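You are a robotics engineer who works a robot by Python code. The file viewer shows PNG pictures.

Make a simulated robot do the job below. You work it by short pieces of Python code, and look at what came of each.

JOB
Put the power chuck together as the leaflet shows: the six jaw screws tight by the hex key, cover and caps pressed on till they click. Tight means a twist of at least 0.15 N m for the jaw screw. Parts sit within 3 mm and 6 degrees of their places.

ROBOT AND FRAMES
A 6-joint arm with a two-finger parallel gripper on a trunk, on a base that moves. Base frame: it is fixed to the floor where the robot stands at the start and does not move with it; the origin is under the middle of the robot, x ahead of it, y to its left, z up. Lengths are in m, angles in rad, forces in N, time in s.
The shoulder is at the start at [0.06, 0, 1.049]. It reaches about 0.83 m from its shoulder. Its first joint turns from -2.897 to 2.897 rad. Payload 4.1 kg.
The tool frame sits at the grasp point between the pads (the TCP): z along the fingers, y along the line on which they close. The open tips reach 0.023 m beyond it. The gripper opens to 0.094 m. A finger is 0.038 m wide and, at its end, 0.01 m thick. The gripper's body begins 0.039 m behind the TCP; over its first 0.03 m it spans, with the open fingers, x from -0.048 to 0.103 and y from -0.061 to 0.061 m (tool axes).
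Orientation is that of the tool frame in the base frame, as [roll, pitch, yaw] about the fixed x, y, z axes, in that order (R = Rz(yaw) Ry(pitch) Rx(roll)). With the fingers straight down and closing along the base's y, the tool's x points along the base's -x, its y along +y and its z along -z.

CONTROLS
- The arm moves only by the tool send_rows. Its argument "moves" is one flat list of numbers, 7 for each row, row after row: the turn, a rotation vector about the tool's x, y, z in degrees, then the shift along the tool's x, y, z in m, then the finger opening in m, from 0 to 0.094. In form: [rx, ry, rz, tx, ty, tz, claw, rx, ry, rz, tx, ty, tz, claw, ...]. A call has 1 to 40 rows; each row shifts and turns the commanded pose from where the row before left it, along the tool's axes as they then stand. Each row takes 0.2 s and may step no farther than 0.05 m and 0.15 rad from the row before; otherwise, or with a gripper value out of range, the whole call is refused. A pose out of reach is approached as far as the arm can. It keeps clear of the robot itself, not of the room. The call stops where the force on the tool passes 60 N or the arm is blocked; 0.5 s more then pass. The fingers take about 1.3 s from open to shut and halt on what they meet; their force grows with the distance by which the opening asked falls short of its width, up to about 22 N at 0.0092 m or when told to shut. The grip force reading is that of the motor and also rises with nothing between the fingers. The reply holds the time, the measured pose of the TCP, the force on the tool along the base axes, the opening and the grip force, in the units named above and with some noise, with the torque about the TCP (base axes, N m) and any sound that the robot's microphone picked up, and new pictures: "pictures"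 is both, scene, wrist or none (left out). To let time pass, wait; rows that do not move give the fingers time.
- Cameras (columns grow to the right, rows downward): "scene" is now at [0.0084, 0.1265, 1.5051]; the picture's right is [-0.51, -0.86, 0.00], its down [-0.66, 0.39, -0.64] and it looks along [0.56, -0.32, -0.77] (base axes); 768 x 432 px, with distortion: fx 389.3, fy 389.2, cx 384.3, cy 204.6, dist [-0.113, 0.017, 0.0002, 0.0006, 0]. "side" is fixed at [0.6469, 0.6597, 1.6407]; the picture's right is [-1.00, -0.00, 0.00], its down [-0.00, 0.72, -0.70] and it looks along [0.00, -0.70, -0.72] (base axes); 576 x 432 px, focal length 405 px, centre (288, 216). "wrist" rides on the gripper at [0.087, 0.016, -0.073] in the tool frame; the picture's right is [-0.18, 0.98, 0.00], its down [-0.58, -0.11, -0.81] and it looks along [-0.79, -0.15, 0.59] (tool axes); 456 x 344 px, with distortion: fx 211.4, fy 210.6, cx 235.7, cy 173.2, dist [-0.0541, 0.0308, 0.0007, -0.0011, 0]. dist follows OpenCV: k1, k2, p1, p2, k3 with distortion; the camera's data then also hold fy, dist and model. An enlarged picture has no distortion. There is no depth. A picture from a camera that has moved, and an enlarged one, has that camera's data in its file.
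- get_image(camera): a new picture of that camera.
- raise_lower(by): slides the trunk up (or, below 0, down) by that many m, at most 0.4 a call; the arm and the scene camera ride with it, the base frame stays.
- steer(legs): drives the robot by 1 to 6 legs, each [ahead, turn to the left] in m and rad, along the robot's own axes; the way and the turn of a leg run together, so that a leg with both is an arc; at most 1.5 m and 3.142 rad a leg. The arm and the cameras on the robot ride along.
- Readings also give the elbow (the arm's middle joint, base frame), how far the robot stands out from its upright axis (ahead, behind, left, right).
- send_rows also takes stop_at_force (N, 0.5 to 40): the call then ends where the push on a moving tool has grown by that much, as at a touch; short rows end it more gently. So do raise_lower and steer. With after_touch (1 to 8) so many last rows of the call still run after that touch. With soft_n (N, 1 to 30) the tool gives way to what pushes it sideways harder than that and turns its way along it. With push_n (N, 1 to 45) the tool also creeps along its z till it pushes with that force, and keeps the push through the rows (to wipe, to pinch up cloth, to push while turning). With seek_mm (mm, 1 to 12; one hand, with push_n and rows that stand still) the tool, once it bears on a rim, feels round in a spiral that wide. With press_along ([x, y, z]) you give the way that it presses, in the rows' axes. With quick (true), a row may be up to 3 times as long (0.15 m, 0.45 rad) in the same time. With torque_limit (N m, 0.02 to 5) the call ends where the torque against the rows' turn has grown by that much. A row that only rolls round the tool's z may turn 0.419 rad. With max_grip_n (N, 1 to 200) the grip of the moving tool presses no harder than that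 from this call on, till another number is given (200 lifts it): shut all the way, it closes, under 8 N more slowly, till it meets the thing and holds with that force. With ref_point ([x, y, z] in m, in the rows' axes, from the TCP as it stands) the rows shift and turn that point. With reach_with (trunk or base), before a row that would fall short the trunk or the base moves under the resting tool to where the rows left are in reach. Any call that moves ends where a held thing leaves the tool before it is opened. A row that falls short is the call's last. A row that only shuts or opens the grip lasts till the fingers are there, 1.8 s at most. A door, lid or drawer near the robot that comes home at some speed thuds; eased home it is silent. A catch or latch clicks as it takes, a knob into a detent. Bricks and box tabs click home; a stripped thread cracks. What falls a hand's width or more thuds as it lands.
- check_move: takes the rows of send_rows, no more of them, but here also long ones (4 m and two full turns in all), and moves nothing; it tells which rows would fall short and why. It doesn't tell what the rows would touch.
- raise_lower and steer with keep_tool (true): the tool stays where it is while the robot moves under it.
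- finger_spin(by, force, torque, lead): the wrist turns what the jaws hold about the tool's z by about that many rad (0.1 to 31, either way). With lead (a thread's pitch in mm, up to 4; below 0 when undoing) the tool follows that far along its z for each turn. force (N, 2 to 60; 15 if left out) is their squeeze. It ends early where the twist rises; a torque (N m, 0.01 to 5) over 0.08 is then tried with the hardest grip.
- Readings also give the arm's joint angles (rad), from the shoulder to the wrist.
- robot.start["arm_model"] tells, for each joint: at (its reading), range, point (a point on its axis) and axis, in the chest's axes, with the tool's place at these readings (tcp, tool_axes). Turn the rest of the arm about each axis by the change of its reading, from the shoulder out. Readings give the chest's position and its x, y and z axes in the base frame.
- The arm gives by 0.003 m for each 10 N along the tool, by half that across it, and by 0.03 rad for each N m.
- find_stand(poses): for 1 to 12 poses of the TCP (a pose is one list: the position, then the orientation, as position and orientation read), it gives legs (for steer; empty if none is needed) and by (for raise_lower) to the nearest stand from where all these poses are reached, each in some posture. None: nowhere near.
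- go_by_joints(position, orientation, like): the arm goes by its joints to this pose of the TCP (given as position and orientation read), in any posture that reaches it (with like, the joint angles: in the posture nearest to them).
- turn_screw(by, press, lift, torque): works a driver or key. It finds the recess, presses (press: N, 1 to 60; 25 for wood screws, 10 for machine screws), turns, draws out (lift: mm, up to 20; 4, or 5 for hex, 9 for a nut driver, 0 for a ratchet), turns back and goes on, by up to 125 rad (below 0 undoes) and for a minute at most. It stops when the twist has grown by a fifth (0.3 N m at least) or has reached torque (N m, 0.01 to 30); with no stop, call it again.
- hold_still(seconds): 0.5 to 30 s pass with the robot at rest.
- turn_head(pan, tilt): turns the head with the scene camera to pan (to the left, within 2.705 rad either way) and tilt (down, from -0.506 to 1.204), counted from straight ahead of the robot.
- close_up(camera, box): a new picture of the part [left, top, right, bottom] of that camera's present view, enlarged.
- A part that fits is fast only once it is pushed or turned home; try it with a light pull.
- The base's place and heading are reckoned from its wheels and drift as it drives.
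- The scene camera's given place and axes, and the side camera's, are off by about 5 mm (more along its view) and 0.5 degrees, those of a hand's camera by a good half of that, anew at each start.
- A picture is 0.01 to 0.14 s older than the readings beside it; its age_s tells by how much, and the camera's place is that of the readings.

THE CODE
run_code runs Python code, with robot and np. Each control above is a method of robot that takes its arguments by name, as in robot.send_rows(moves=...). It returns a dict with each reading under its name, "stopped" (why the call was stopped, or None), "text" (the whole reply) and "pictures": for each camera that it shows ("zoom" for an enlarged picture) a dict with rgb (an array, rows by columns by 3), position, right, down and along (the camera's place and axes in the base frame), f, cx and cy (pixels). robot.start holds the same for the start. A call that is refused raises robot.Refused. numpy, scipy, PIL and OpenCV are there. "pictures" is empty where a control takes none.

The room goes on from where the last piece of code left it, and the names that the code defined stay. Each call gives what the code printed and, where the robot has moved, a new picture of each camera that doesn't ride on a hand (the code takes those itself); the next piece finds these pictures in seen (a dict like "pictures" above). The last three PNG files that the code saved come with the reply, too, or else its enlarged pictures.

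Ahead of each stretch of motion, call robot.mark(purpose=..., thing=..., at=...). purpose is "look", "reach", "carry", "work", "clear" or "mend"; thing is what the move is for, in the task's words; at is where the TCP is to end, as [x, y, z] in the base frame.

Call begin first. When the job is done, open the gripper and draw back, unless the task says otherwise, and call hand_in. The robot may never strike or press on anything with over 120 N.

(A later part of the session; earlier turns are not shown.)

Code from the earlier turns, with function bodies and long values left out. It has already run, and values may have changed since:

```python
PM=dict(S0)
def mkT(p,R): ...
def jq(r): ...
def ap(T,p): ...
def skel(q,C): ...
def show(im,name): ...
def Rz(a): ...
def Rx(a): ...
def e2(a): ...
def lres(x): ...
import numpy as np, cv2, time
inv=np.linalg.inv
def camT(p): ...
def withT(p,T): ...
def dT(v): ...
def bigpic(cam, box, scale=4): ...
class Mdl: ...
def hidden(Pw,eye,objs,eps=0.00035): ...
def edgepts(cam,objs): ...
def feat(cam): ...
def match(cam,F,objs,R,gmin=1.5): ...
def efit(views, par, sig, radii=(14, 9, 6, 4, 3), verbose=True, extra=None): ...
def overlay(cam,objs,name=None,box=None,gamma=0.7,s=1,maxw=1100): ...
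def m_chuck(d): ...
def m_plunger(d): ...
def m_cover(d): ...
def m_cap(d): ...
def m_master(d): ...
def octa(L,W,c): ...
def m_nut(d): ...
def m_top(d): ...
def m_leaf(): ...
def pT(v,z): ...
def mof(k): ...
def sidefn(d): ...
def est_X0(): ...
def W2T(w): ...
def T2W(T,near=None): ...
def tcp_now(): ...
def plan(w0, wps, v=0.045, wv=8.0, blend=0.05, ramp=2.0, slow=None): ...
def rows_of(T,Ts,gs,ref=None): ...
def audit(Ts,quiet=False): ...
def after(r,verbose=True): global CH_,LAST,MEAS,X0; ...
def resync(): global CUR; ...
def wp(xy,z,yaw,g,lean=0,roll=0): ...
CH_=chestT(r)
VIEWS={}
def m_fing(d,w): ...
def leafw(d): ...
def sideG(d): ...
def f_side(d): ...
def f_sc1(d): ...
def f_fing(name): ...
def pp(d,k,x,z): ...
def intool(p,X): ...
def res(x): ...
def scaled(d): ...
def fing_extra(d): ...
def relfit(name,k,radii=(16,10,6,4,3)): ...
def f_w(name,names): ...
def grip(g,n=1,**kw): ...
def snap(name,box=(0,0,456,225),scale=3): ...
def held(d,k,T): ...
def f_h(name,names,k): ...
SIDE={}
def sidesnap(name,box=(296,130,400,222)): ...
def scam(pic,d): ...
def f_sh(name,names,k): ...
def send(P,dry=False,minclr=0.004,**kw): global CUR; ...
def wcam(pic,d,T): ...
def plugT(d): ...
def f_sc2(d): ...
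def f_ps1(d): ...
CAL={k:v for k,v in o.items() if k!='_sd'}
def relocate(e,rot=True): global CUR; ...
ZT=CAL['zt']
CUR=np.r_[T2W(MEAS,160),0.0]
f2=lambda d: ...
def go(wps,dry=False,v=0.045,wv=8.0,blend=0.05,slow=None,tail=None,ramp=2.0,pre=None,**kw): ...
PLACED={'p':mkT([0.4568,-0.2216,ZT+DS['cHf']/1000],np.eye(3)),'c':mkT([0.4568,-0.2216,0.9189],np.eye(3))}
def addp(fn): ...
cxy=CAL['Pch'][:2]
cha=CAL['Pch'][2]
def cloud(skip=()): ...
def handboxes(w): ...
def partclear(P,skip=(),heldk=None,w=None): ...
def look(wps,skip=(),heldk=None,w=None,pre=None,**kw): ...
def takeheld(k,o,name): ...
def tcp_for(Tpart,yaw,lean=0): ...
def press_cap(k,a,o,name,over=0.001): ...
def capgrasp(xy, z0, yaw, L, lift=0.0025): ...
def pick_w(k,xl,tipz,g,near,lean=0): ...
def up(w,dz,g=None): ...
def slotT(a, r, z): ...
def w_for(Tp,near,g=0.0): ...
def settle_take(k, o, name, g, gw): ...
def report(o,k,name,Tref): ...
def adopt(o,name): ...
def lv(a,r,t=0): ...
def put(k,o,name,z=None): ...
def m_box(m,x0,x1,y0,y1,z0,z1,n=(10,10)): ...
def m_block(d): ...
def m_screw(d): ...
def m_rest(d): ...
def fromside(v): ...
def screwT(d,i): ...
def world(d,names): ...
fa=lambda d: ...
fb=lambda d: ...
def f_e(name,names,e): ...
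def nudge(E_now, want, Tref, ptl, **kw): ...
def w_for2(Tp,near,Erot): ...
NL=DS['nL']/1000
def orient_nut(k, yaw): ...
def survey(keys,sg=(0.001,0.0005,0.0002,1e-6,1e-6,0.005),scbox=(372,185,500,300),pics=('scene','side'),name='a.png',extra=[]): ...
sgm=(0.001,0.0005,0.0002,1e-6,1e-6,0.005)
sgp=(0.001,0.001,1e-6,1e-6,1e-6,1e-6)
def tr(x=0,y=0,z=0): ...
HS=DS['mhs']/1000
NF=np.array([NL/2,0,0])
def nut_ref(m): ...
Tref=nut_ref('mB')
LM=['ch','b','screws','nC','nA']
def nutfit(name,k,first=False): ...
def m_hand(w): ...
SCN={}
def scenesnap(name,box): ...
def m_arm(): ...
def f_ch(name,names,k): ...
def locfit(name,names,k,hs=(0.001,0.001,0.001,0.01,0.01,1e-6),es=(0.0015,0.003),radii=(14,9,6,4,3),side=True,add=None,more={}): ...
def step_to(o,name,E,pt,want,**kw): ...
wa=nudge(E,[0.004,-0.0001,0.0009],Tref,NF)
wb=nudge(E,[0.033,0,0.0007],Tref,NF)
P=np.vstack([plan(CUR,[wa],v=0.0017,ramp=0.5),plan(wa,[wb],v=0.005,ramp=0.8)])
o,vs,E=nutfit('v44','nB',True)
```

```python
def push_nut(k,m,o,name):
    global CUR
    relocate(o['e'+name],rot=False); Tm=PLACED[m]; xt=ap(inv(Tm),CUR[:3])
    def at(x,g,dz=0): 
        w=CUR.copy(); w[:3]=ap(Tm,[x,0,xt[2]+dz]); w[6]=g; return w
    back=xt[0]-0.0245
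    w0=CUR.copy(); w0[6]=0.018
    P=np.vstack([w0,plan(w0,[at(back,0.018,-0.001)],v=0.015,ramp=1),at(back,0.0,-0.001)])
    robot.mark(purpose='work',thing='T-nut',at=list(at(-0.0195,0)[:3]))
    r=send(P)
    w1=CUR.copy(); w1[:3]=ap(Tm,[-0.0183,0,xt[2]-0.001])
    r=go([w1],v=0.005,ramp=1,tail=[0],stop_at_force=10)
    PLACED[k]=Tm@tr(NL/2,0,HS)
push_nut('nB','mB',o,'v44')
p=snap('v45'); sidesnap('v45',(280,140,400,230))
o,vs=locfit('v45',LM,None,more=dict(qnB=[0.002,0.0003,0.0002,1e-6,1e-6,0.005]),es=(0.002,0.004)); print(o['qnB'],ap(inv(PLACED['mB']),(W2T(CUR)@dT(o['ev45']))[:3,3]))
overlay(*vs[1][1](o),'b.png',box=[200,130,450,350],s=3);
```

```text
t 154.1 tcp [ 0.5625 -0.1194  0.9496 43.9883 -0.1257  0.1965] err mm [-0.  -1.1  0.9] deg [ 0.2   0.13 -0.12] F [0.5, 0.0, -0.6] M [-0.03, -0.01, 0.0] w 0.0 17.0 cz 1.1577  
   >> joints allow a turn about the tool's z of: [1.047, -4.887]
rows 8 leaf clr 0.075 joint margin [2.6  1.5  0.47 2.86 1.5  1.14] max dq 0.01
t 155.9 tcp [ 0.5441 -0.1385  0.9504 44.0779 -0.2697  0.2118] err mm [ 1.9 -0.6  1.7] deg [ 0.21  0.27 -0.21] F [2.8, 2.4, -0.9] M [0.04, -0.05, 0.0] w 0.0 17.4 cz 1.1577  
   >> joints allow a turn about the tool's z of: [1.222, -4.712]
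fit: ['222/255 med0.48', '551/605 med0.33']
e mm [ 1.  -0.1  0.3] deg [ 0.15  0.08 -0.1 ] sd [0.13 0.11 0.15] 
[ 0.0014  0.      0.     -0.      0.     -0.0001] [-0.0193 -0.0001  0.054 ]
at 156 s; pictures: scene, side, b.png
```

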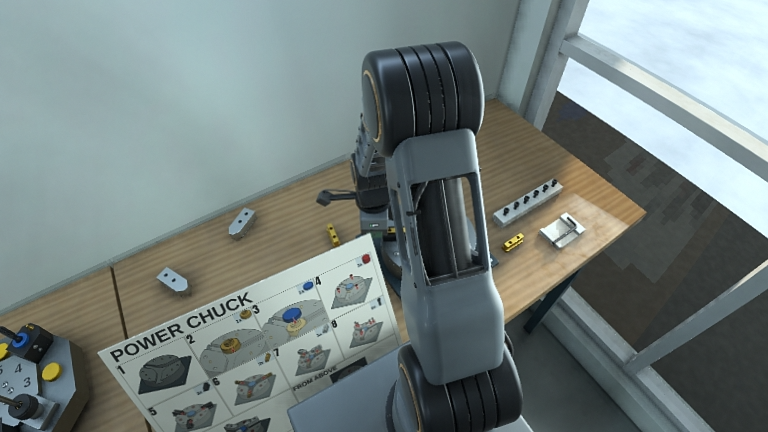

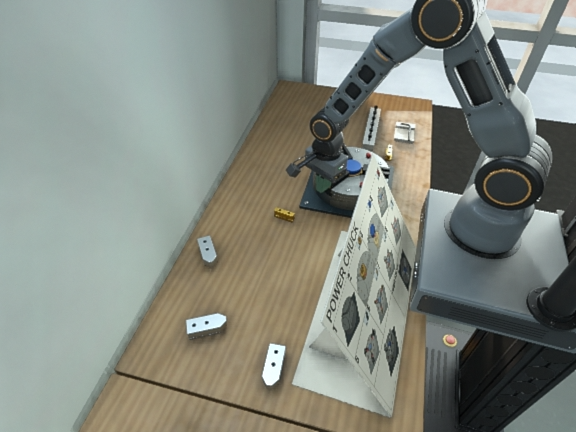

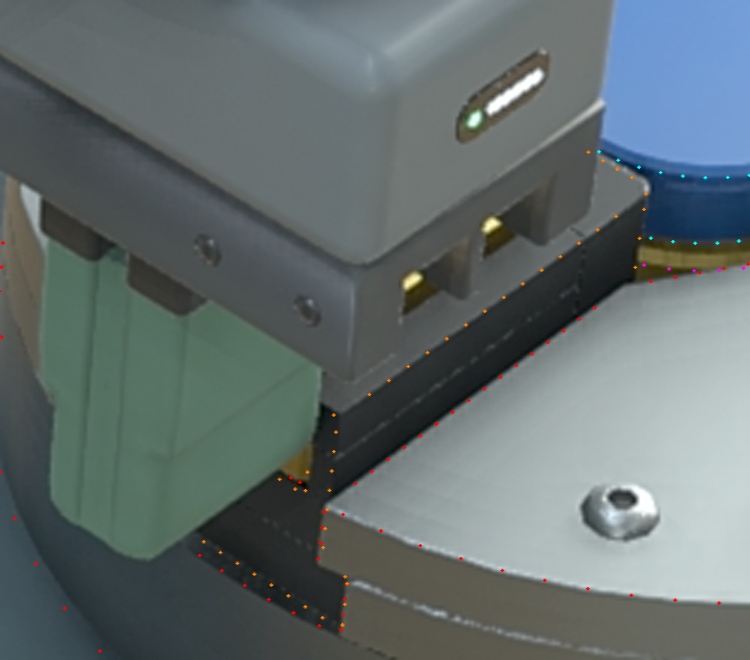

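```python
relocate([0.0005,0,o['ev45'][2],0,0,0],rot=False)
orient_nut('nA',154)
g=pick_w('nA',-NL/2+0.001,0.0092,0.028,150); print(g)
b=CUR.copy(); b[:2]+=0.02*e2(np.radians(CUR[3])); b[2]+=0.004; b[6]=0.004
wps=[b,wp([0.615,-0.095],0.95,120,0.028),up(g,0.035),g]
P=look(wps,skip=('nA','mB','nB'),blend=[0.01,0.04,0.02])
robot.mark(purpose='reach',thing='T-nut 2',at=g[:3])
r=go(wps,blend=[0.01,0.04,0.02],minclr=0.015,slow=(0.012,0.012))
p=snap('v46'); o46,vs=locfit('v46',['nA','ch','tC'],None,radii=(24,14,9,6,4,3),es=(0.002,0.004))
print(ap(inv(W2T(CUR)@dT(o46['ev46'])),[*CAL['PnA'][:2],ZT]))
sgn=(0.002,0.0004,0.0002,1e-6,1e-6,0.005)
o=survey(['mB','nB'],dict(mB=sgm,nB=sgn),pics=('side',)); print(ap(inv(PLACED['mB']),PLACED['nB'][:3,3])*1000)
```

```text
[np.float64(0.6214788407221994), np.float64(-0.09396845913567964), np.float64(0.8815823483109599), np.float64(154.07988220285736), 0, 0, 0.028]
rows 17 leaf clr 0.060 joint margin [2.63 1.24 0.48 2.86 1.43 1.18] max dq 0.14
parts ((0.0143, 'ch', 2, 0), 0.188)
rows 19 leaf clr 0.060 joint margin [2.63 1.24 0.48 2.86 1.43 1.18] max dq 0.13
t 160.2 tcp [  0.6201  -0.0938   0.8841 153.967   -0.1263  -0.3705] err mm [-1.4  0.2  2.5] deg [-0.37  0.13  0.11] F [0.6, 0.3, 0.2] M [-0.02, 0.01, 0.02] w 0.028 0.1 cz 1.1577  
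   >> joints allow a turn about the tool's z of: [2.967, -2.967]
fit: ['141/153 med0.42']
e mm [ 1.8 -2.  -0.6] deg [-0.26 -0.11  0.24] sd [0.13 0.07 0.12] 
[-0.0285  0.002   0.0338]
fit: ['666/714 med0.33']
mB dq [0.81 0.1  0.05] [ 0.    0.   -0.13] r 101.1 z 0.0
nB dq [1.8  0.39 0.09] [-0.   -0.   -0.06] r 72.4 z 21.1
[28.7283  0.3556 21.0995]
at 160 s; pictures: scene, side, a.png
```

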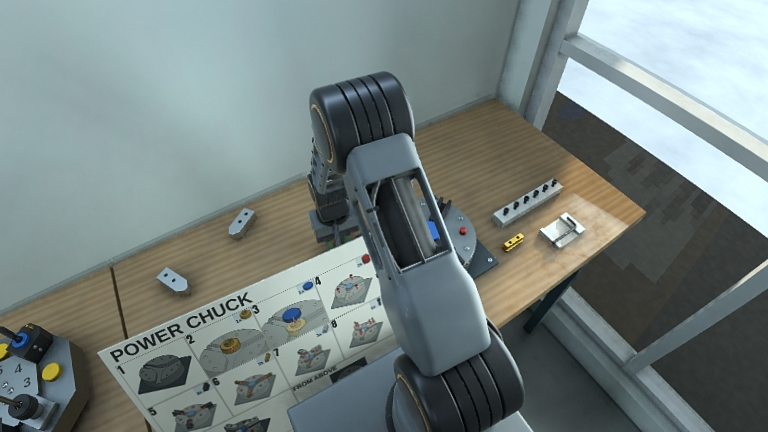

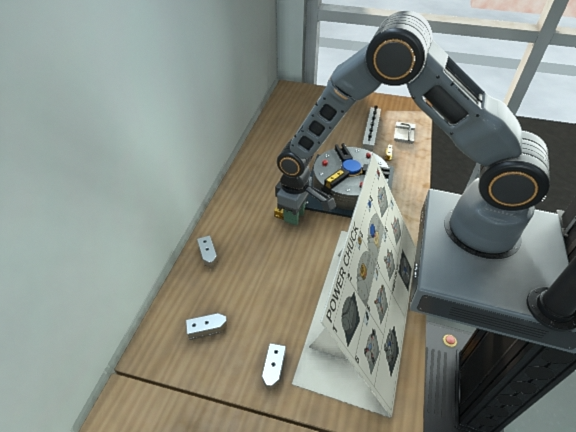

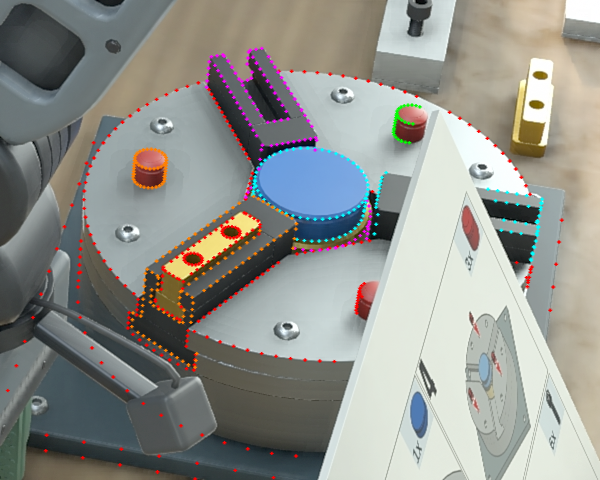

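```python
o=survey(['mA','mB','mC','p','c','nB'],dict(mA=sgm,mB=sgm,mC=sgm,p=sgp,c=sgp,nB=sgn),pics=('side',))
for k in ('p','c'): print(k,Rz(-cha)[:2,:2]@(PLACED[k][:2,3]-cxy)*1000)
show(np.zeros((8,8,3),np.uint8),'a.png')
```

```text
fit: ['675/713 med0.30']
mA dq [ 0.04 -0.05  0.01] [ 0.  0. -0.] r 103.0 z 0.0
mB dq [0.05 0.04 0.02] [ 0.    0.   -0.08] r 101.1 z 0.0
mC dq [0.11 0.17 0.01] [-0. -0.  0.] r 102.0 z 0.0
p dq [-0.84 -0.24  0.  ] [ 0. -0.  0.] r 0.5 z 0.0
c dq [-0.49 -0.39  0.  ] [-0. -0.  0.] r 0.6 z 24.5
nB dq [0.03 0.05 0.02] [ 0.   -0.   -0.04] r 72.4 z 21.1
p [ 0.095  -0.4826]
c [ 0.4162 -0.4907]
at 160 s; pictures: a.png
```

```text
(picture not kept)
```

```python
w=settle_take('nA',o46,'v46',g,0.02); Tref=nut_ref('mA')
hv=w_for(Tref@tr(-0.003,0,0.0012),164); hv0=w_for(Tref@tr(-0.011,0,0.0012),164); print(hv)
wps=[up(w,0.07,0),wp([0.53,-0.175],0.995,160,0),up(hv0,0.045),hv0,hv]
P=np.vstack([w,np.r_[w[:6],0],plan(np.r_[w[:6],0],wps,v=0.035,blend=[0.035,0.06,0.02,0.005],slow=(0.008,0.008))])
c=audit([W2T(x) for x in P]); pc_=partclear(P[3:],heldk='nA',w=0.012); print(pc_)
cm=robot.check_move(moves=rows_of(W2T(CUR),[W2T(x) for x in P],P[:,6])); print(cm['text'])
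assert cm['text'].startswith('every row') and pc_[0][0]>0.002
robot.mark(purpose='carry',thing='T-nut 2',at=list(w_for(Tref@tr(0.033,0,0.0005),164)[:3]))
r=send(P,minclr=0.015)
LM=['ch','b','screws','nC','r']; SB=(340,140,436,212)
p=snap('v47'); sidesnap('v47',SB)
o,vs,E=nutfit('v47','nA',True)
overlay(*vs[0][1](o),'a.png',maxw=800); overlay(*vs[1][1](o),'b.png',box=[230,110,470,300],s=3);
```

```text
[  0.3012  -0.1777   0.9499 163.9612  -0.      -0.       0.    ]
rows 19 leaf clr 0.045 joint margin [1.9  1.24 0.02 2.86 1.4  2.  ] max dq 0.13
((0.003, 'mA', 6, 15), 0.201)
every row is in reach
rows 19 leaf clr 0.045 joint margin [1.9  1.24 0.02 2.86 1.4  2.  ] max dq 0.13
t 164.6 tcp [  0.3028  -0.1781   0.9515 164.0933  -0.1532  -0.2981] err mm [ 1.6 -0.4  1.6] deg [-0.3   0.15 -0.13] F [0.2, 0.9, -1.0] M [0.05, 0.04, 0.02] w 0.0117 22.3 cz 1.1577  
   >> joints allow a turn about the tool's z of: [4.014, -1.92]
fit: ['519/553 med0.31', '552/580 med0.29']
e mm [ 0.2 -0.2  0.3] deg [-0.26  0.15 -0.02] sd [0.18 0.13 0.17] h mm [ 0.3 -0.2 -0.2] deg [ 0.1   0.24 -0.19] sd [0.26 0.21 0.22]
rel mm [-2.94 -0.28  0.7 ] deg [ 0.36  0.39 -0.17]
front [-2.94 -0.36  0.51]
at 165 s; pictures: scene, side, a.png, b.png
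```

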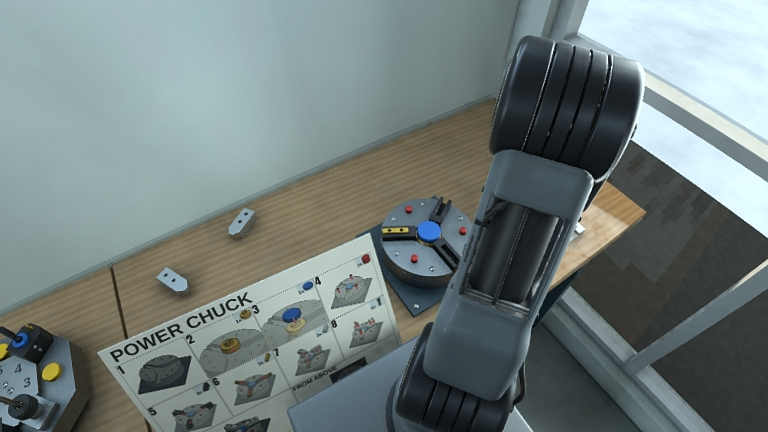

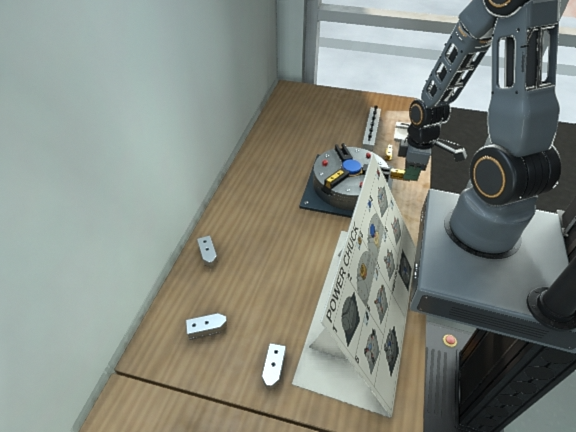

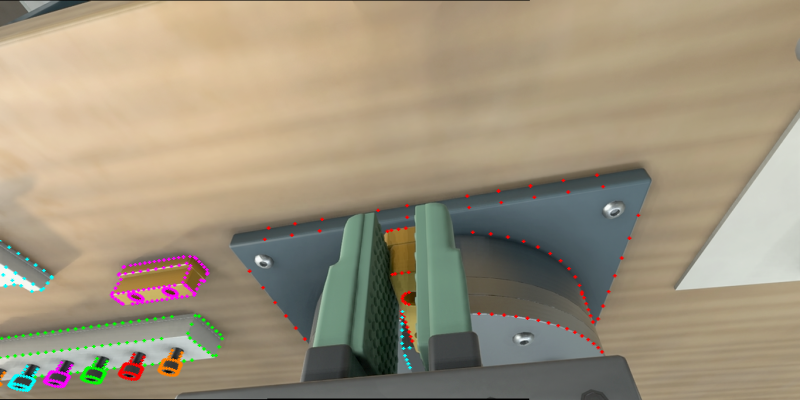

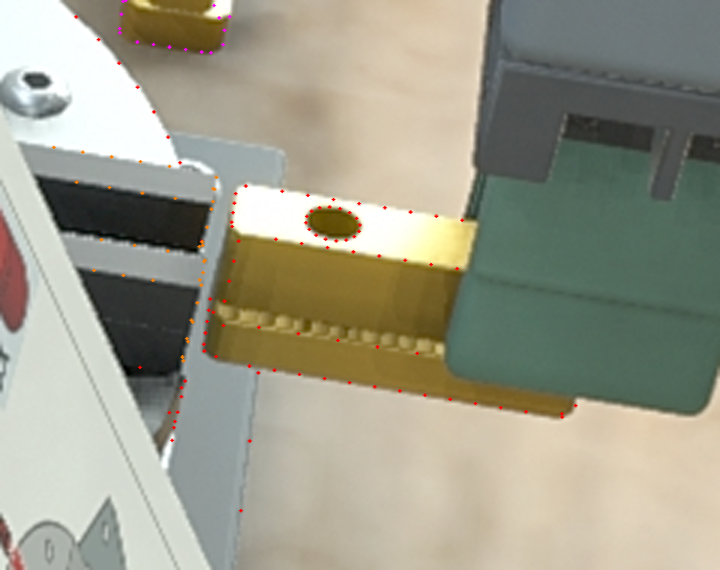

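```python
def feed_nut(k,o,name,E,n2,z=0.00085):
    CAL['h']=o['h']; relocate(o['e'+name],rot=False)
    w0=nudge(E,[-0.001,0,z],Tref,NF); wa=nudge(E,[0.004,0,z],Tref,NF); wb=nudge(E,[0.033,0,z-0.0004],Tref,NF)
    P=np.vstack([plan(CUR,[w0,wa],v=0.0018,blend=0.0005,ramp=0.5),plan(wa,[wb],v=0.005,ramp=0.8)])
    robot.mark(purpose='work',thing='T-nut',at=list(wb[:3]))
    r=send(P,stop_at_force=6)
    p=snap(n2); sidesnap(n2,SB)
    return nutfit(n2,k,True)
o,vs,E=feed_nut('nA',o,'v47',E,'v48')
overlay(*vs[1][1](o),'b.png',box=[200,110,440,300],s=2.5);
```

```text
rows 12 leaf clr 0.117 joint margin [1.93 1.69 0.04 2.86 1.69 2.03] max dq 0.01
t 166.5 tcp [  0.3076  -0.1779   0.9515 164.0041  -0.1002  -0.3511] err mm [1.  1.2 1.5] deg [-0.35  0.1  -0.04] F [-0.2, -0.2, -1.4] M [0.04, 0.06, -0.01] w 0.0117 22.1 cz 1.1577 STOP: stopped in row 7: the force on the tool changed by as much as was asked; the commanded pose now lies on the row's line, as far along as the tool got
   >> joints allow a turn about the tool's z of: [4.014, -2.094] | stopped in row 7: the force on the tool changed by as much as was asked; the commanded pose now lies on the row's line, as far along as the tool got
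   CUR [  0.3066  -0.1791   0.95   163.9612  -0.      -0.       0.    ]
fit: ['513/552 med0.32', '490/561 med0.40']
e mm [1.  0.4 0. ] deg [-0.31  0.11  0.  ] sd [0.19 0.16 0.17] h mm [ 0.2 -0.3 -0.2] deg [ 0.12  0.47 -0.36] sd [0.3  0.21 0.23]
rel mm [1.72 0.46 1.03] deg [ 0.43  0.59 -0.36]
front [1.71 0.28 0.74]
at 166 s; pictures: scene, side, b.png
```

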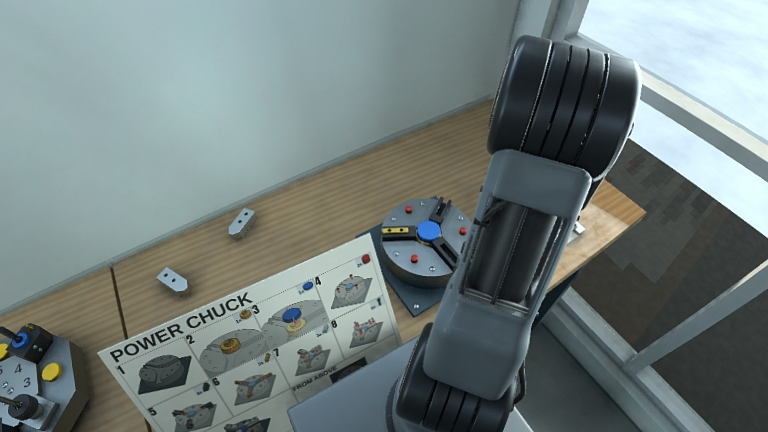

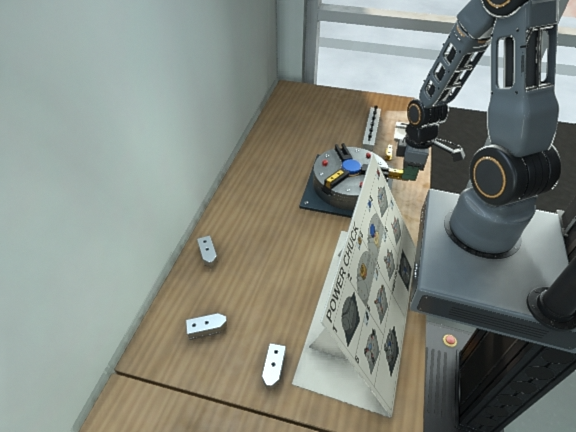

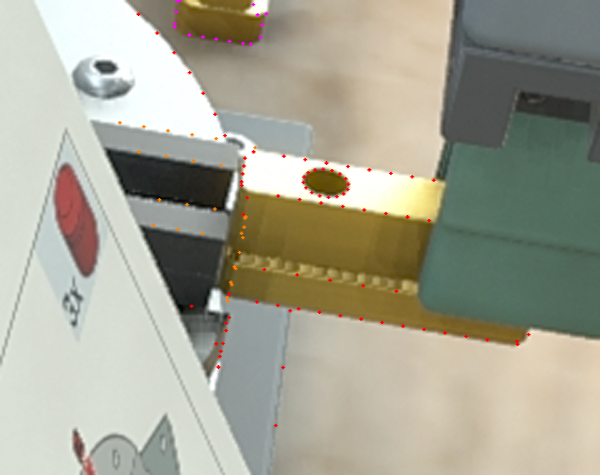

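```python
par=dict(CAL); sg={}; vs=[]
for nm,k in (('v22','mC'),('v26','mA'),('v32','mB'),('v41','nB'),('v46','nA')):
    o_,_=locfit(nm,[k],None,radii=(24,14,9,6,4),es=(0.002,0.004),add=lambda f:f); par['e'+nm]=o_['e'+nm]; sg['e'+nm]=[0.001]*3+[0.003]*3; vs.append((VIEWS[nm][0],f_w(nm,[k])))
vs.append((PM,lambda d:(scam(PM,d),world(d,['mA','mB','mC','nA','nB','nC']))))
for k in ('mL','mW','mWf','mH','mhf','mws','mwt','mhl','mhs','mLs','nL','nW','nWf','nH','nhf','nhr'): sg[k]=0.4
o_=efit(vs,par,sg,radii=(5,3,3))
print({k:(round(float(scaled(o_)[k]),2),round(float(o_['_sd'][k]),2)) for k in sg if k[0]!='e'})
overlay(*vs[1][1](o_),'a.png',box=[520,130,820,380],s=3); overlay(*vs[4][1](o_),'b.png',box=[600,350,800,550],s=3.5);
```

```text
fit: ['152/158 med0.42']
e mm [ 2.9 -0.4 -2. ] deg [ 0.05 -0.03 -0.1 ] sd [0.14 0.09 0.21] 
fit: ['145/158 med0.41']
e mm [ 0.1 -0.2  1.5] deg [ 0.09 -0.11  0.06] sd [0.13 0.08 0.2 ] 
fit: ['152/158 med0.58']
e mm [-0.9  0.2  0.8] deg [-0.21 -0.1  -0.04] sd [0.14 0.09 0.19] 
fit: ['107/112 med0.29']
e mm [-0.3 -1.1 -0.1] deg [ 0.07 -0.03  0.04] sd [0.43 0.13 0.39] 
fit: ['102/104 med0.30']
e mm [ 1.8 -2.  -0.7] deg [ 0.   -0.05  0.05] sd [0.45 0.14 0.41] 
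fit: ['149/158 med0.25', '143/158 med0.25', '146/158 med0.26', '111/112 med0.26', '103/104 med0.31', '771/821 med0.28']
{'mL': (72.9, 0.1), 'mW': (27.84, 0.07), 'mWf': (37.71, 0.1), 'mH': (39.16, 0.08), 'mhf': (10.53, 0.15), 'mws': (12.62, 0.09), 'mwt': (18.93, 0.15), 'mhl': (30.25, 0.4), 'mhs': (21.24, 0.16), 'mLs': (55.96, 0.15), 'nL': (55.49, 0.17), 'nW': (11.72, 0.09), 'nWf': (17.82, 0.11), 'nH': (22.22, 0.09), 'nhf': (7.62, 0.21), 'nhr': (3.99, 0.05)}
at 166 s; pictures: a.png, b.png
```

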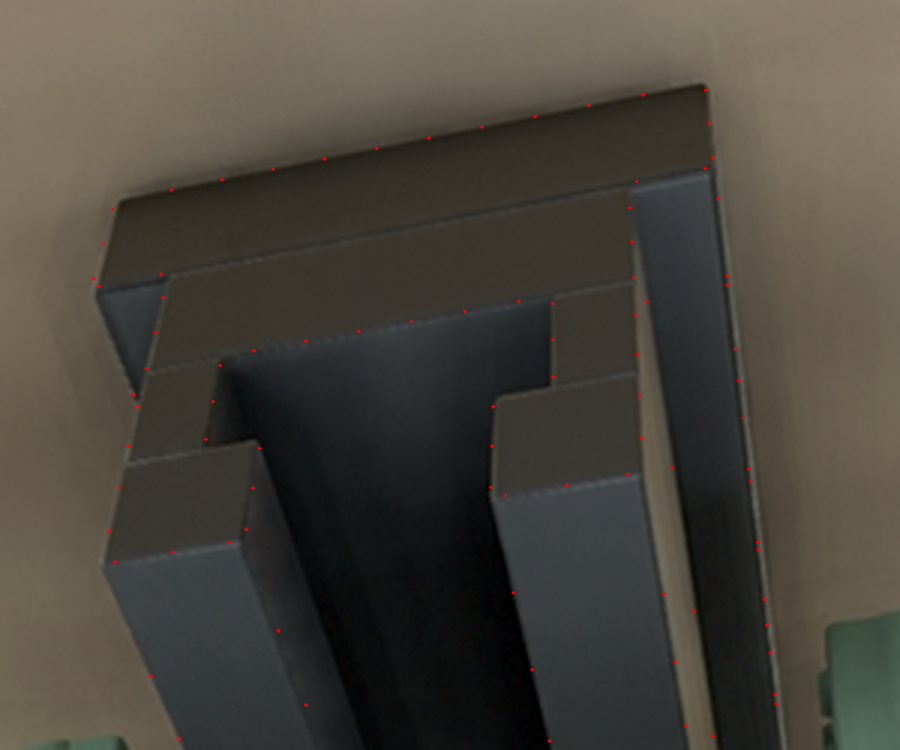

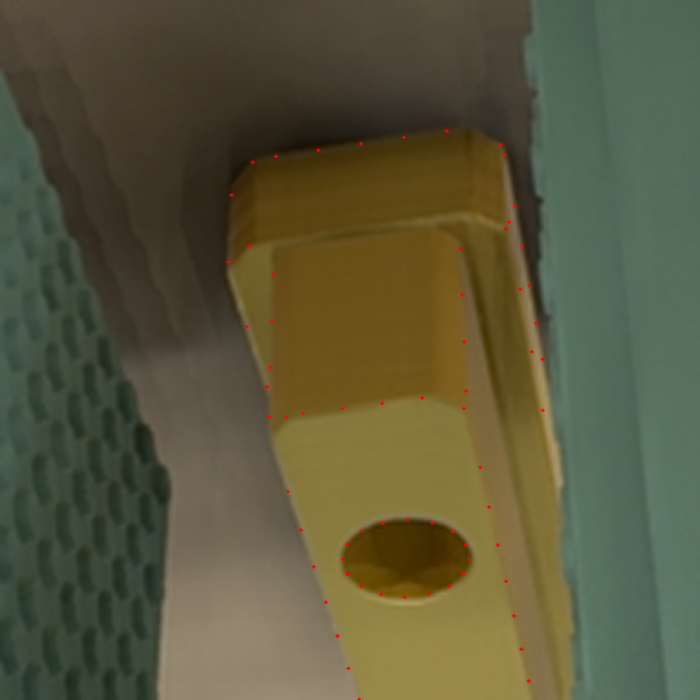

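```python
for k in ('mL','mW','mWf','mH','mhf','mws','mwt','mhs','mLs','nL','nW','nWf','nH','nhf','nhr'): CAL[k]=o_[k]
DS=scaled(CAL)
o,vs=locfit('v48',LM,'nA',hs=(0.001,0.0005,0.001,0.01,0.03,0.01),more=dict(qmA=[0.002,0.0004,0.0001,1e-6,1e-6,0.003]),es=(0.002,0.004))
print(o['qmA']); PLACED['mA']=PLACED['mA']@dT(o['qmA']); Tref=nut_ref('mA'); E=report(o,'nA','v48',Tref); print((ap(E,NF)-NF)*1000)
CAL['h']=o['h']; relocate(o['ev48'],rot=False); f0=ap(E,NF)-NF
w0=nudge(E,[f0[0]-0.0003,0,f0[2]+0.0006],Tref,NF); wa=nudge(E,[0.004,0,f0[2]+0.0006],Tref,NF)
r=send(np.vstack([w0,plan(w0,[wa],v=0.0015,ramp=0.5)]),stop_at_force=4)
p=snap('v49'); sidesnap('v49',SB); o,vs,E=nutfit('v49','nA')
overlay(*vs[1][1](o),'b.png',box=[240,140,380,260],s=4);
```

```text
fit: ['518/551 med0.33', '511/569 med0.38']
e mm [1.  0.4 0. ] deg [-0.31  0.11  0.  ] sd [0.18 0.16 0.17] h mm [ 0.4 -0.3 -0.2] deg [ 0.13 -0.04 -0.26] sd [0.27 0.21 0.23]
[ 0.0029  0.0005 -0.     -0.      0.      0.    ]
rel mm [-0.94 -0.02  1.01] deg [ 0.43  0.07 -0.27]
[-0.9392 -0.1542  0.9765]
t 167.9 tcp [  0.3097  -0.178    0.9519 163.9543  -0.1659  -0.243 ] err mm [2.2 0.8 1.3] deg [-0.24  0.17  0.01] F [-0.8, 0.6, -1.5] M [0.0, 0.09, 0.04] w 0.0117 22.1 cz 1.1577 STOP: stopped in row 4: the force on the tool changed by as much as was asked; the commanded pose now lies on the row's line, as far along as the tool got
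   >> joints allow a turn about the tool's z of: [4.014, -2.094] | stopped in row 4: the force on the tool changed by as much as was asked; the commanded pose now lies on the row's line, as far along as the tool got
   CUR [  0.3075  -0.1788   0.9506 163.9612  -0.      -0.       0.    ]
fit: ['519/552 med0.32', '496/564 med0.38']
e mm [1.1 0.8 0.2] deg [-0.33  0.08 -0.02] sd [0.18 0.15 0.16] h mm [ 0.5 -0.3 -0.3] deg [ 0.12  0.29 -0.34] sd [0.3  0.21 0.22]
rel mm [-0.21  0.95  1.32] deg [ 0.46  0.37 -0.32]
front [-0.21  0.79  1.14]
at 168 s; pictures: scene, side, b.png
```

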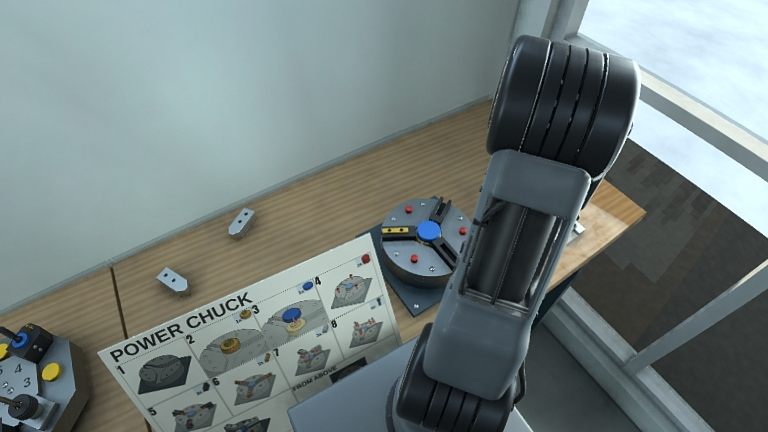

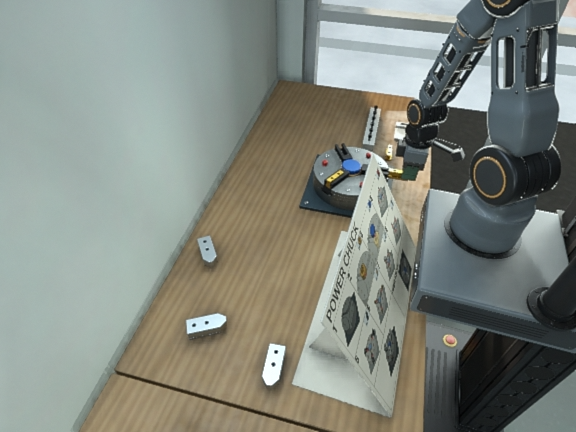

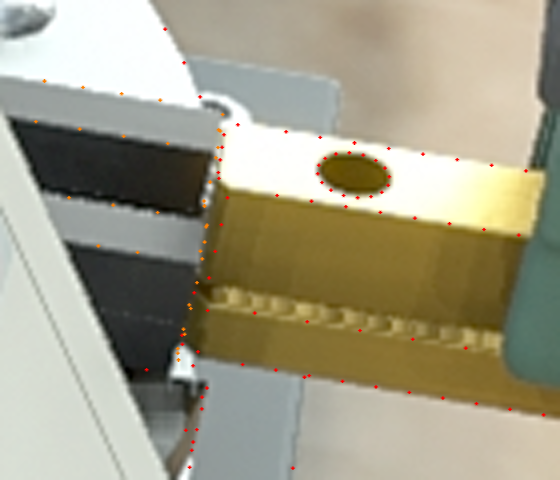

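```python
CAL['h']=o['h']; relocate(o['ev49'],rot=False); f0=ap(E,NF)-NF
P=np.array([nudge(E,[f0[0]+dx,0.0001,f0[2]-dz],Tref,NF) for dx,dz in ((0.0002,0.0002),(0.0005,0.0005),(0.0007,0.0008),(0.0009,0.0011),(0.0011,0.0014),(0.0011,0.0014),(0.0011,0.0014))])
r=send(P)
p=snap('v50'); sidesnap('v50',SB); o,vs,E=nutfit('v50','nA')
overlay(*vs[1][1](o),'b.png',box=[240,140,380,260],s=4);
```

```text
t 169.3 tcp [  0.3101  -0.179    0.9503 163.9607   0.0648  -0.3058] err mm [ 2.6 -0.4  1.4] deg [-0.31 -0.06  0.  ] F [-0.1, 0.9, 1.2] M [-0.03, -0.03, -0.05] w 0.0117 22.0 cz 1.1577  
   >> mean force: [0.25, 0.2, 0.03] | joints allow a turn about the tool's z of: [4.014, -2.094]
fit: ['523/552 med0.33', '494/555 med0.40']
e mm [ 0.1 -1.2 -0.5] deg [-0.24  0.03  0.05] sd [0.17 0.13 0.16] h mm [ 0.3 -0.3 -0.1] deg [ 0.15  0.28 -0.47] sd [0.3  0.22 0.22]
rel mm [ 0.64 -1.04  0.67] deg [ 0.39  0.3  -0.52]
front [ 0.64 -1.29  0.52]
at 169 s; pictures: scene, side, b.png
```

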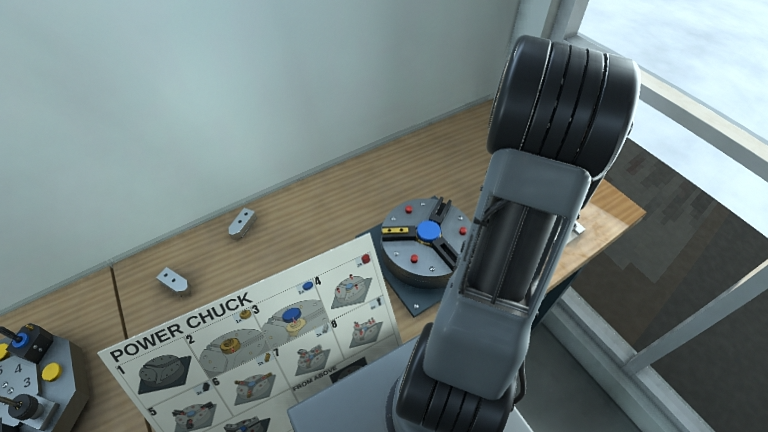

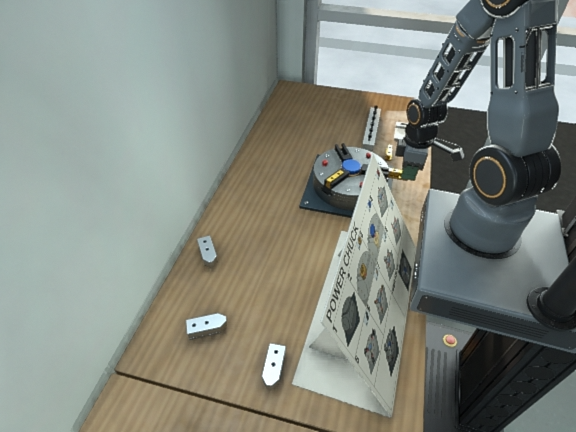

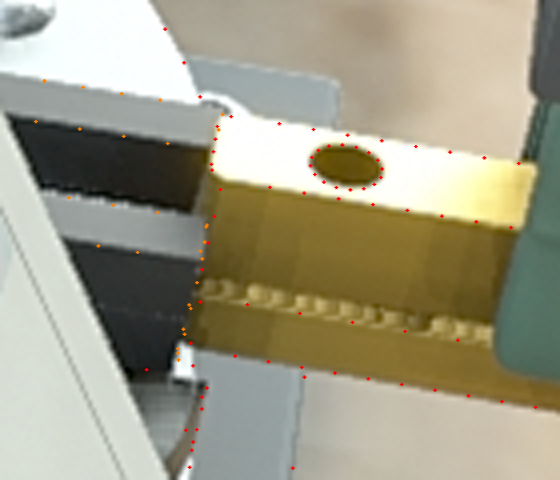

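```python
CAL['h']=o['h']; relocate([o['ev50'][0],0,0,0,0,0],rot=False); f0=ap(E,NF)-NF
wa=nudge(E,[0.005,f0[1]+0.0002,f0[2]+0.0004],Tref,NF); wb=nudge(E,[0.033,f0[1]+0.0002,f0[2]+0.0004],Tref,NF)
r=send(np.vstack([plan(CUR,[wa],v=0.0018,ramp=0.5),plan(wa,[wb],v=0.005,ramp=0.8)]),stop_at_force=7)
p=snap('v51'); sidesnap('v51',SB); o,vs,E=nutfit('v51','nA',True)
overlay(*vs[1][1](o),'b.png',box=[200,110,440,300],s=2.5);
```

```text
rows 10 leaf clr 0.116 joint margin [1.95 1.69 0.05 2.86 1.69 2.05] max dq 0.01
t 171.7 tcp [  0.3404  -0.188    0.9508 163.8517  -0.1315  -0.3427] err mm [ 1.8 -0.7  1.5] deg [-0.34  0.13  0.11] F [-0.7, 0.6, -0.6] M [-0.05, 0.03, -0.02] w 0.0117 22.2 cz 1.1577  
   >> joints allow a turn about the tool's z of: [3.84, -2.094]
fit: ['509/543 med0.31', '367/421 med0.41']
e mm [ 0.9 -0.6 -0.4] deg [-0.31  0.09  0.03] sd [0.14 0.11 0.11] h mm [ 0.4 -0.3 -0.2] deg [ 0.12  0.2  -0.45] sd [0.36 0.21 0.23]
rel mm [32.06 -0.19  0.82] deg [ 0.43  0.28 -0.48]
front [32.06 -0.42  0.68]
at 172 s; pictures: scene, side, b.png
```

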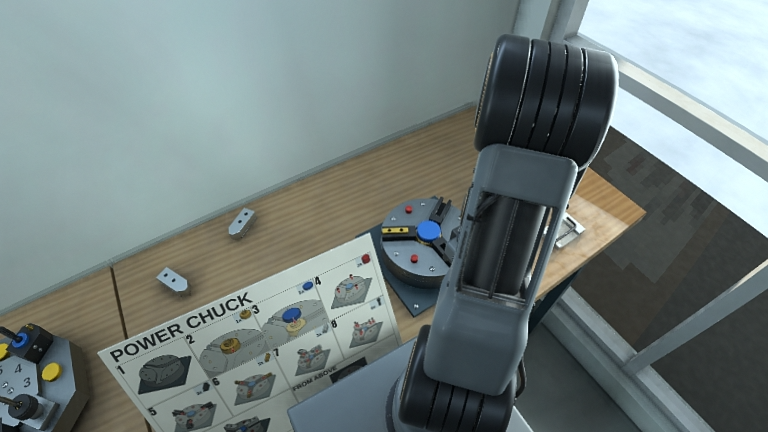

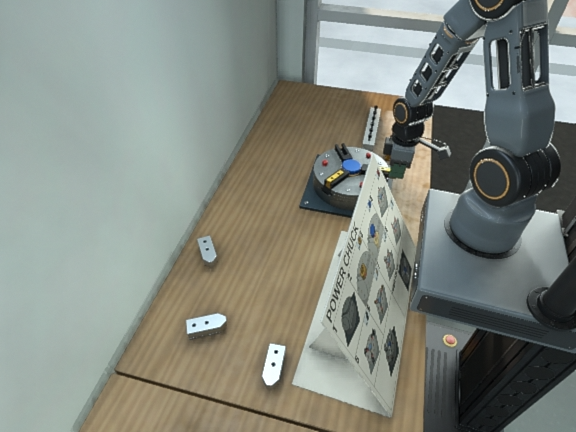

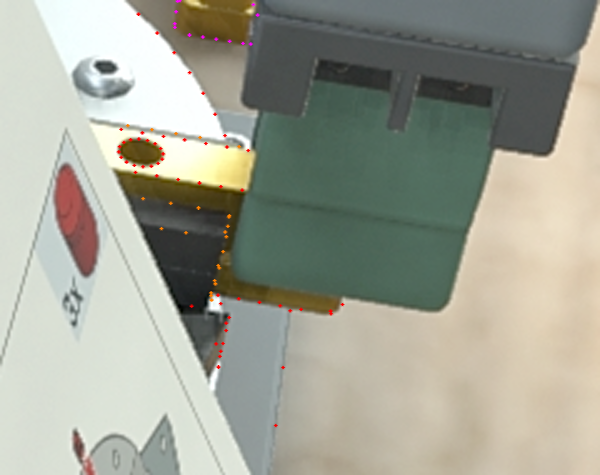

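```python
o51=o
sgm2=(0.002,0.0005,0.0002,1e-6,1e-6,0.005); sgp2=(0.002,0.002,1e-6,1e-6,1e-6,1e-6)
o=survey(['mA','mB','mC','p','c','nB'],dict(mA=sgm2,mB=sgm2,mC=sgm2,p=sgp2,c=sgp2,nB=sgn),pics=('side',))
for k in ('p','c'): print(k,Rz(-cha)[:2,:2]@(PLACED[k][:2,3]-cxy)*1000)
```

```text
fit: ['677/714 med0.31']
mA dq [ 0.08 -0.23  0.05] [ 0.   -0.   -0.02] r 100.1 z 0.1
mB dq [-0.34  0.07  0.01] [ 0.    0.   -0.04] r 101.4 z 0.0
mC dq [-0.39  0.06  0.  ] [-0.  -0.  -0.1] r 102.3 z 0.0
p dq [ 0.58 -0.16 -0.  ] [ 0. -0.  0.] r 0.8 z 0.0
c dq [ 0.88 -0.4   0.  ] [-0. -0. -0.] r 1.5 z 24.5
nB dq [-0.22  0.08  0.02] [ 0.   -0.   -0.04] r 72.6 z 21.2
p [ 0.6985 -0.4747]
c [ 1.3709 -0.6365]
at 172 s; pictures: a.png
```

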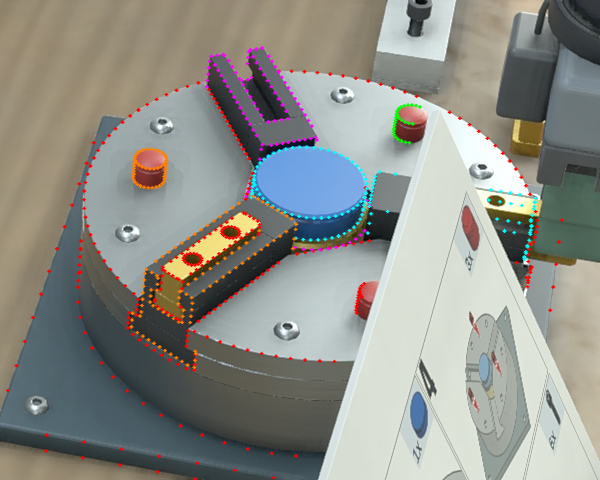

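```python
def push_nut(k,m,o,name,xend=-0.0208):
    relocate(o['e'+name],rot=False); Tm=PLACED[m]; xt=ap(inv(Tm),CUR[:3]); w0=CUR.copy(); w0[6]=0.018
    def at(x,g): 
        w=w0.copy(); w[:3]=ap(Tm,[x,0,xt[2]-0.001]); w[6]=g; return w
    back=xt[0]-0.0245
    P=np.vstack([w0,plan(w0,[at(back,0.018)],v=0.015,ramp=1),at(back,0.0)])
    robot.mark(purpose='work',thing='T-nut',at=list(at(xend,0)[:3]))
    r=send(P)
    r=go([at(xend,0)],v=0.005,ramp=1.5,stop_at_force=8)
    PLACED[k]=Tm@tr(NL/2,0,HS)
push_nut('nA','mA',o51,'v51')
p=snap('v52'); sidesnap('v52',SB)
o,vs=locfit('v52',LM,None,more=dict(qnA=[0.002,0.0003,0.0002,1e-6,1e-6,0.005],qmA=[0.001,0.0003,0.0001,1e-6,1e-6,0.003]),es=(0.002,0.004)); print(o['qnA'],o['qmA'],ap(inv(PLACED['mA']),(W2T(CUR)@dT(o['ev52']))[:3,3]))
overlay(*vs[1][1](o),'b.png',box=[200,110,440,300],s=2.5);
```

```text
t 174.2 tcp [  0.3156  -0.1816   0.9513 163.9632  -0.0894  -0.2381] err mm [ 1.6 -0.5  2.6] deg [-0.24  0.09 -0.  ] F [-0.6, 0.9, 0.3] M [-0.01, -0.02, -0.02] w 0.0 17.4 cz 1.1577  
   >> joints allow a turn about the tool's z of: [3.84, -2.094]
t 176.1 tcp [  0.3424  -0.1888   0.9509 163.963   -0.1459  -0.3241] err mm [ 3.  -0.4  2.2] deg [-0.32  0.15 -0.  ] F [-1.0, 0.8, -0.5] M [0.02, -0.02, -0.03] w 0.0 17.4 cz 1.1577  
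   >> joints allow a turn about the tool's z of: [3.84, -2.094]
fit: ['562/602 med0.35', '395/423 med0.36']
e mm [-0.8  0.1 -1.3] deg [-0.31  0.08  0.06] sd [0.12 0.08 0.11] 
[ 0.0004 -0.0003  0.0002  0.      0.      0.0012] [ 0.0001  0.0005  0.     -0.     -0.      0.0016] [-0.02    0.0001  0.0556]
at 176 s; pictures: scene, side, b.png
```

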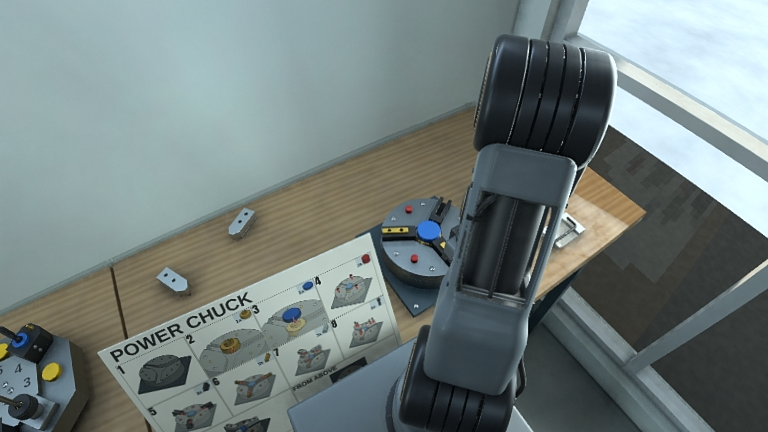

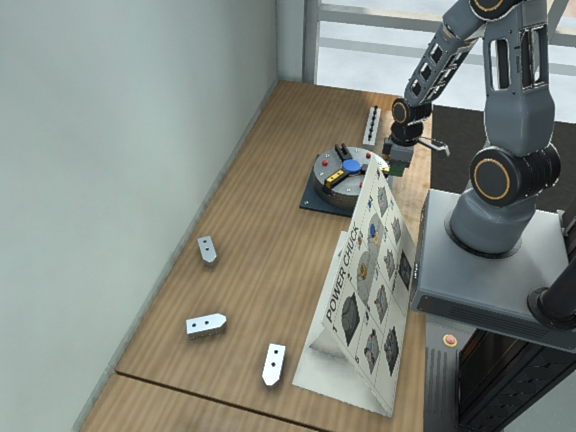

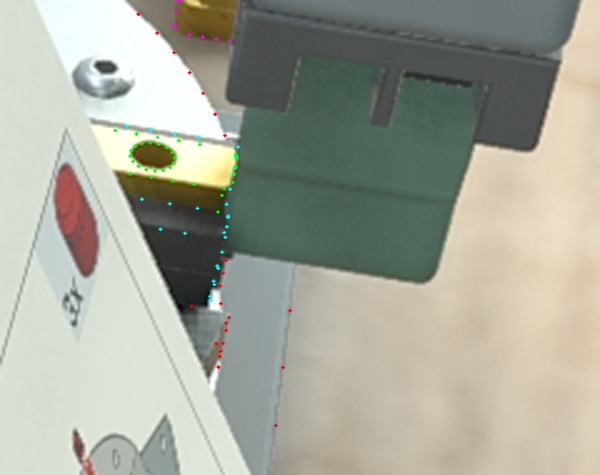

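```python
PLACED['nA']=PLACED['nA']@dT(o['qnA']*[1,0,0,0,0,0]); relocate(o['ev52'],rot=False)
orient_nut('nC',254)
g=pick_w('nC',-NL/2+0.001,0.0092,0.026,254); print(g)
b=CUR.copy(); b[:2]+=0.012*e2(np.radians(CUR[3])); b[2]+=0.008; b[6]=0.003
wps=[b,wp([0.305,-0.30],0.96,215,0.026),up(g,0.05),g]
P=look(wps,skip=('nA','mA','nC'),blend=[0.006,0.05,0.025])
print(robot.check_move(moves=rows_of(W2T(CUR),[W2T(x) for x in P],P[:,6]))['text'])
robot.mark(purpose='reach',thing='T-nut 3',at=g[:3])
r=go(wps,blend=[0.006,0.05,0.025],minclr=0.015,slow=(0.012,0.012))
p=snap('v53'); o53,vs=locfit('v53',['nC','ch','b','screws','r'],None,radii=(24,14,9,6,4,3),es=(0.002,0.004))
print(ap(inv(W2T(CUR)@dT(o53['ev53'])),[*CAL['PnC'][:2],ZT]))
overlay(*vs[0][1](o53),'a.png',maxw=1000);
```

```text
[np.float64(0.30294208017094576), np.float64(-0.3973832896911982), np.float64(0.8815823483109599), np.float64(254.43170339973906), 0, 0, 0.026]
rows 15 leaf clr 0.117 joint margin [1.79 1.16 0.1  2.86 1.37 0.31] max dq 0.16
parts ((0.0175, 'ch', 4, 0), 0.419)
every row is in reach
rows 17 leaf clr 0.117 joint margin [1.79 1.16 0.1  2.86 1.37 0.31] max dq 0.16
t 179.7 tcp [  0.3064  -0.3972   0.8802 254.344    0.3846   0.1569] err mm [ 3.5  0.1 -1.4] deg [ 0.16 -0.38  0.09] F [1.2, -0.2, -0.3] M [-0.04, -0.03, 0.02] w 0.0262 0.1 cz 1.1577  
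   >> joints allow a turn about the tool's z of: [5.585, -0.175]
fit: ['216/260 med0.59']
e mm [ 1.1 -0.9  2.8] deg [ 0.04 -0.21  0.17] sd [0.05 0.05 0.08] 
[-0.0277  0.001   0.0305]
at 180 s; pictures: scene, side, a.png
```

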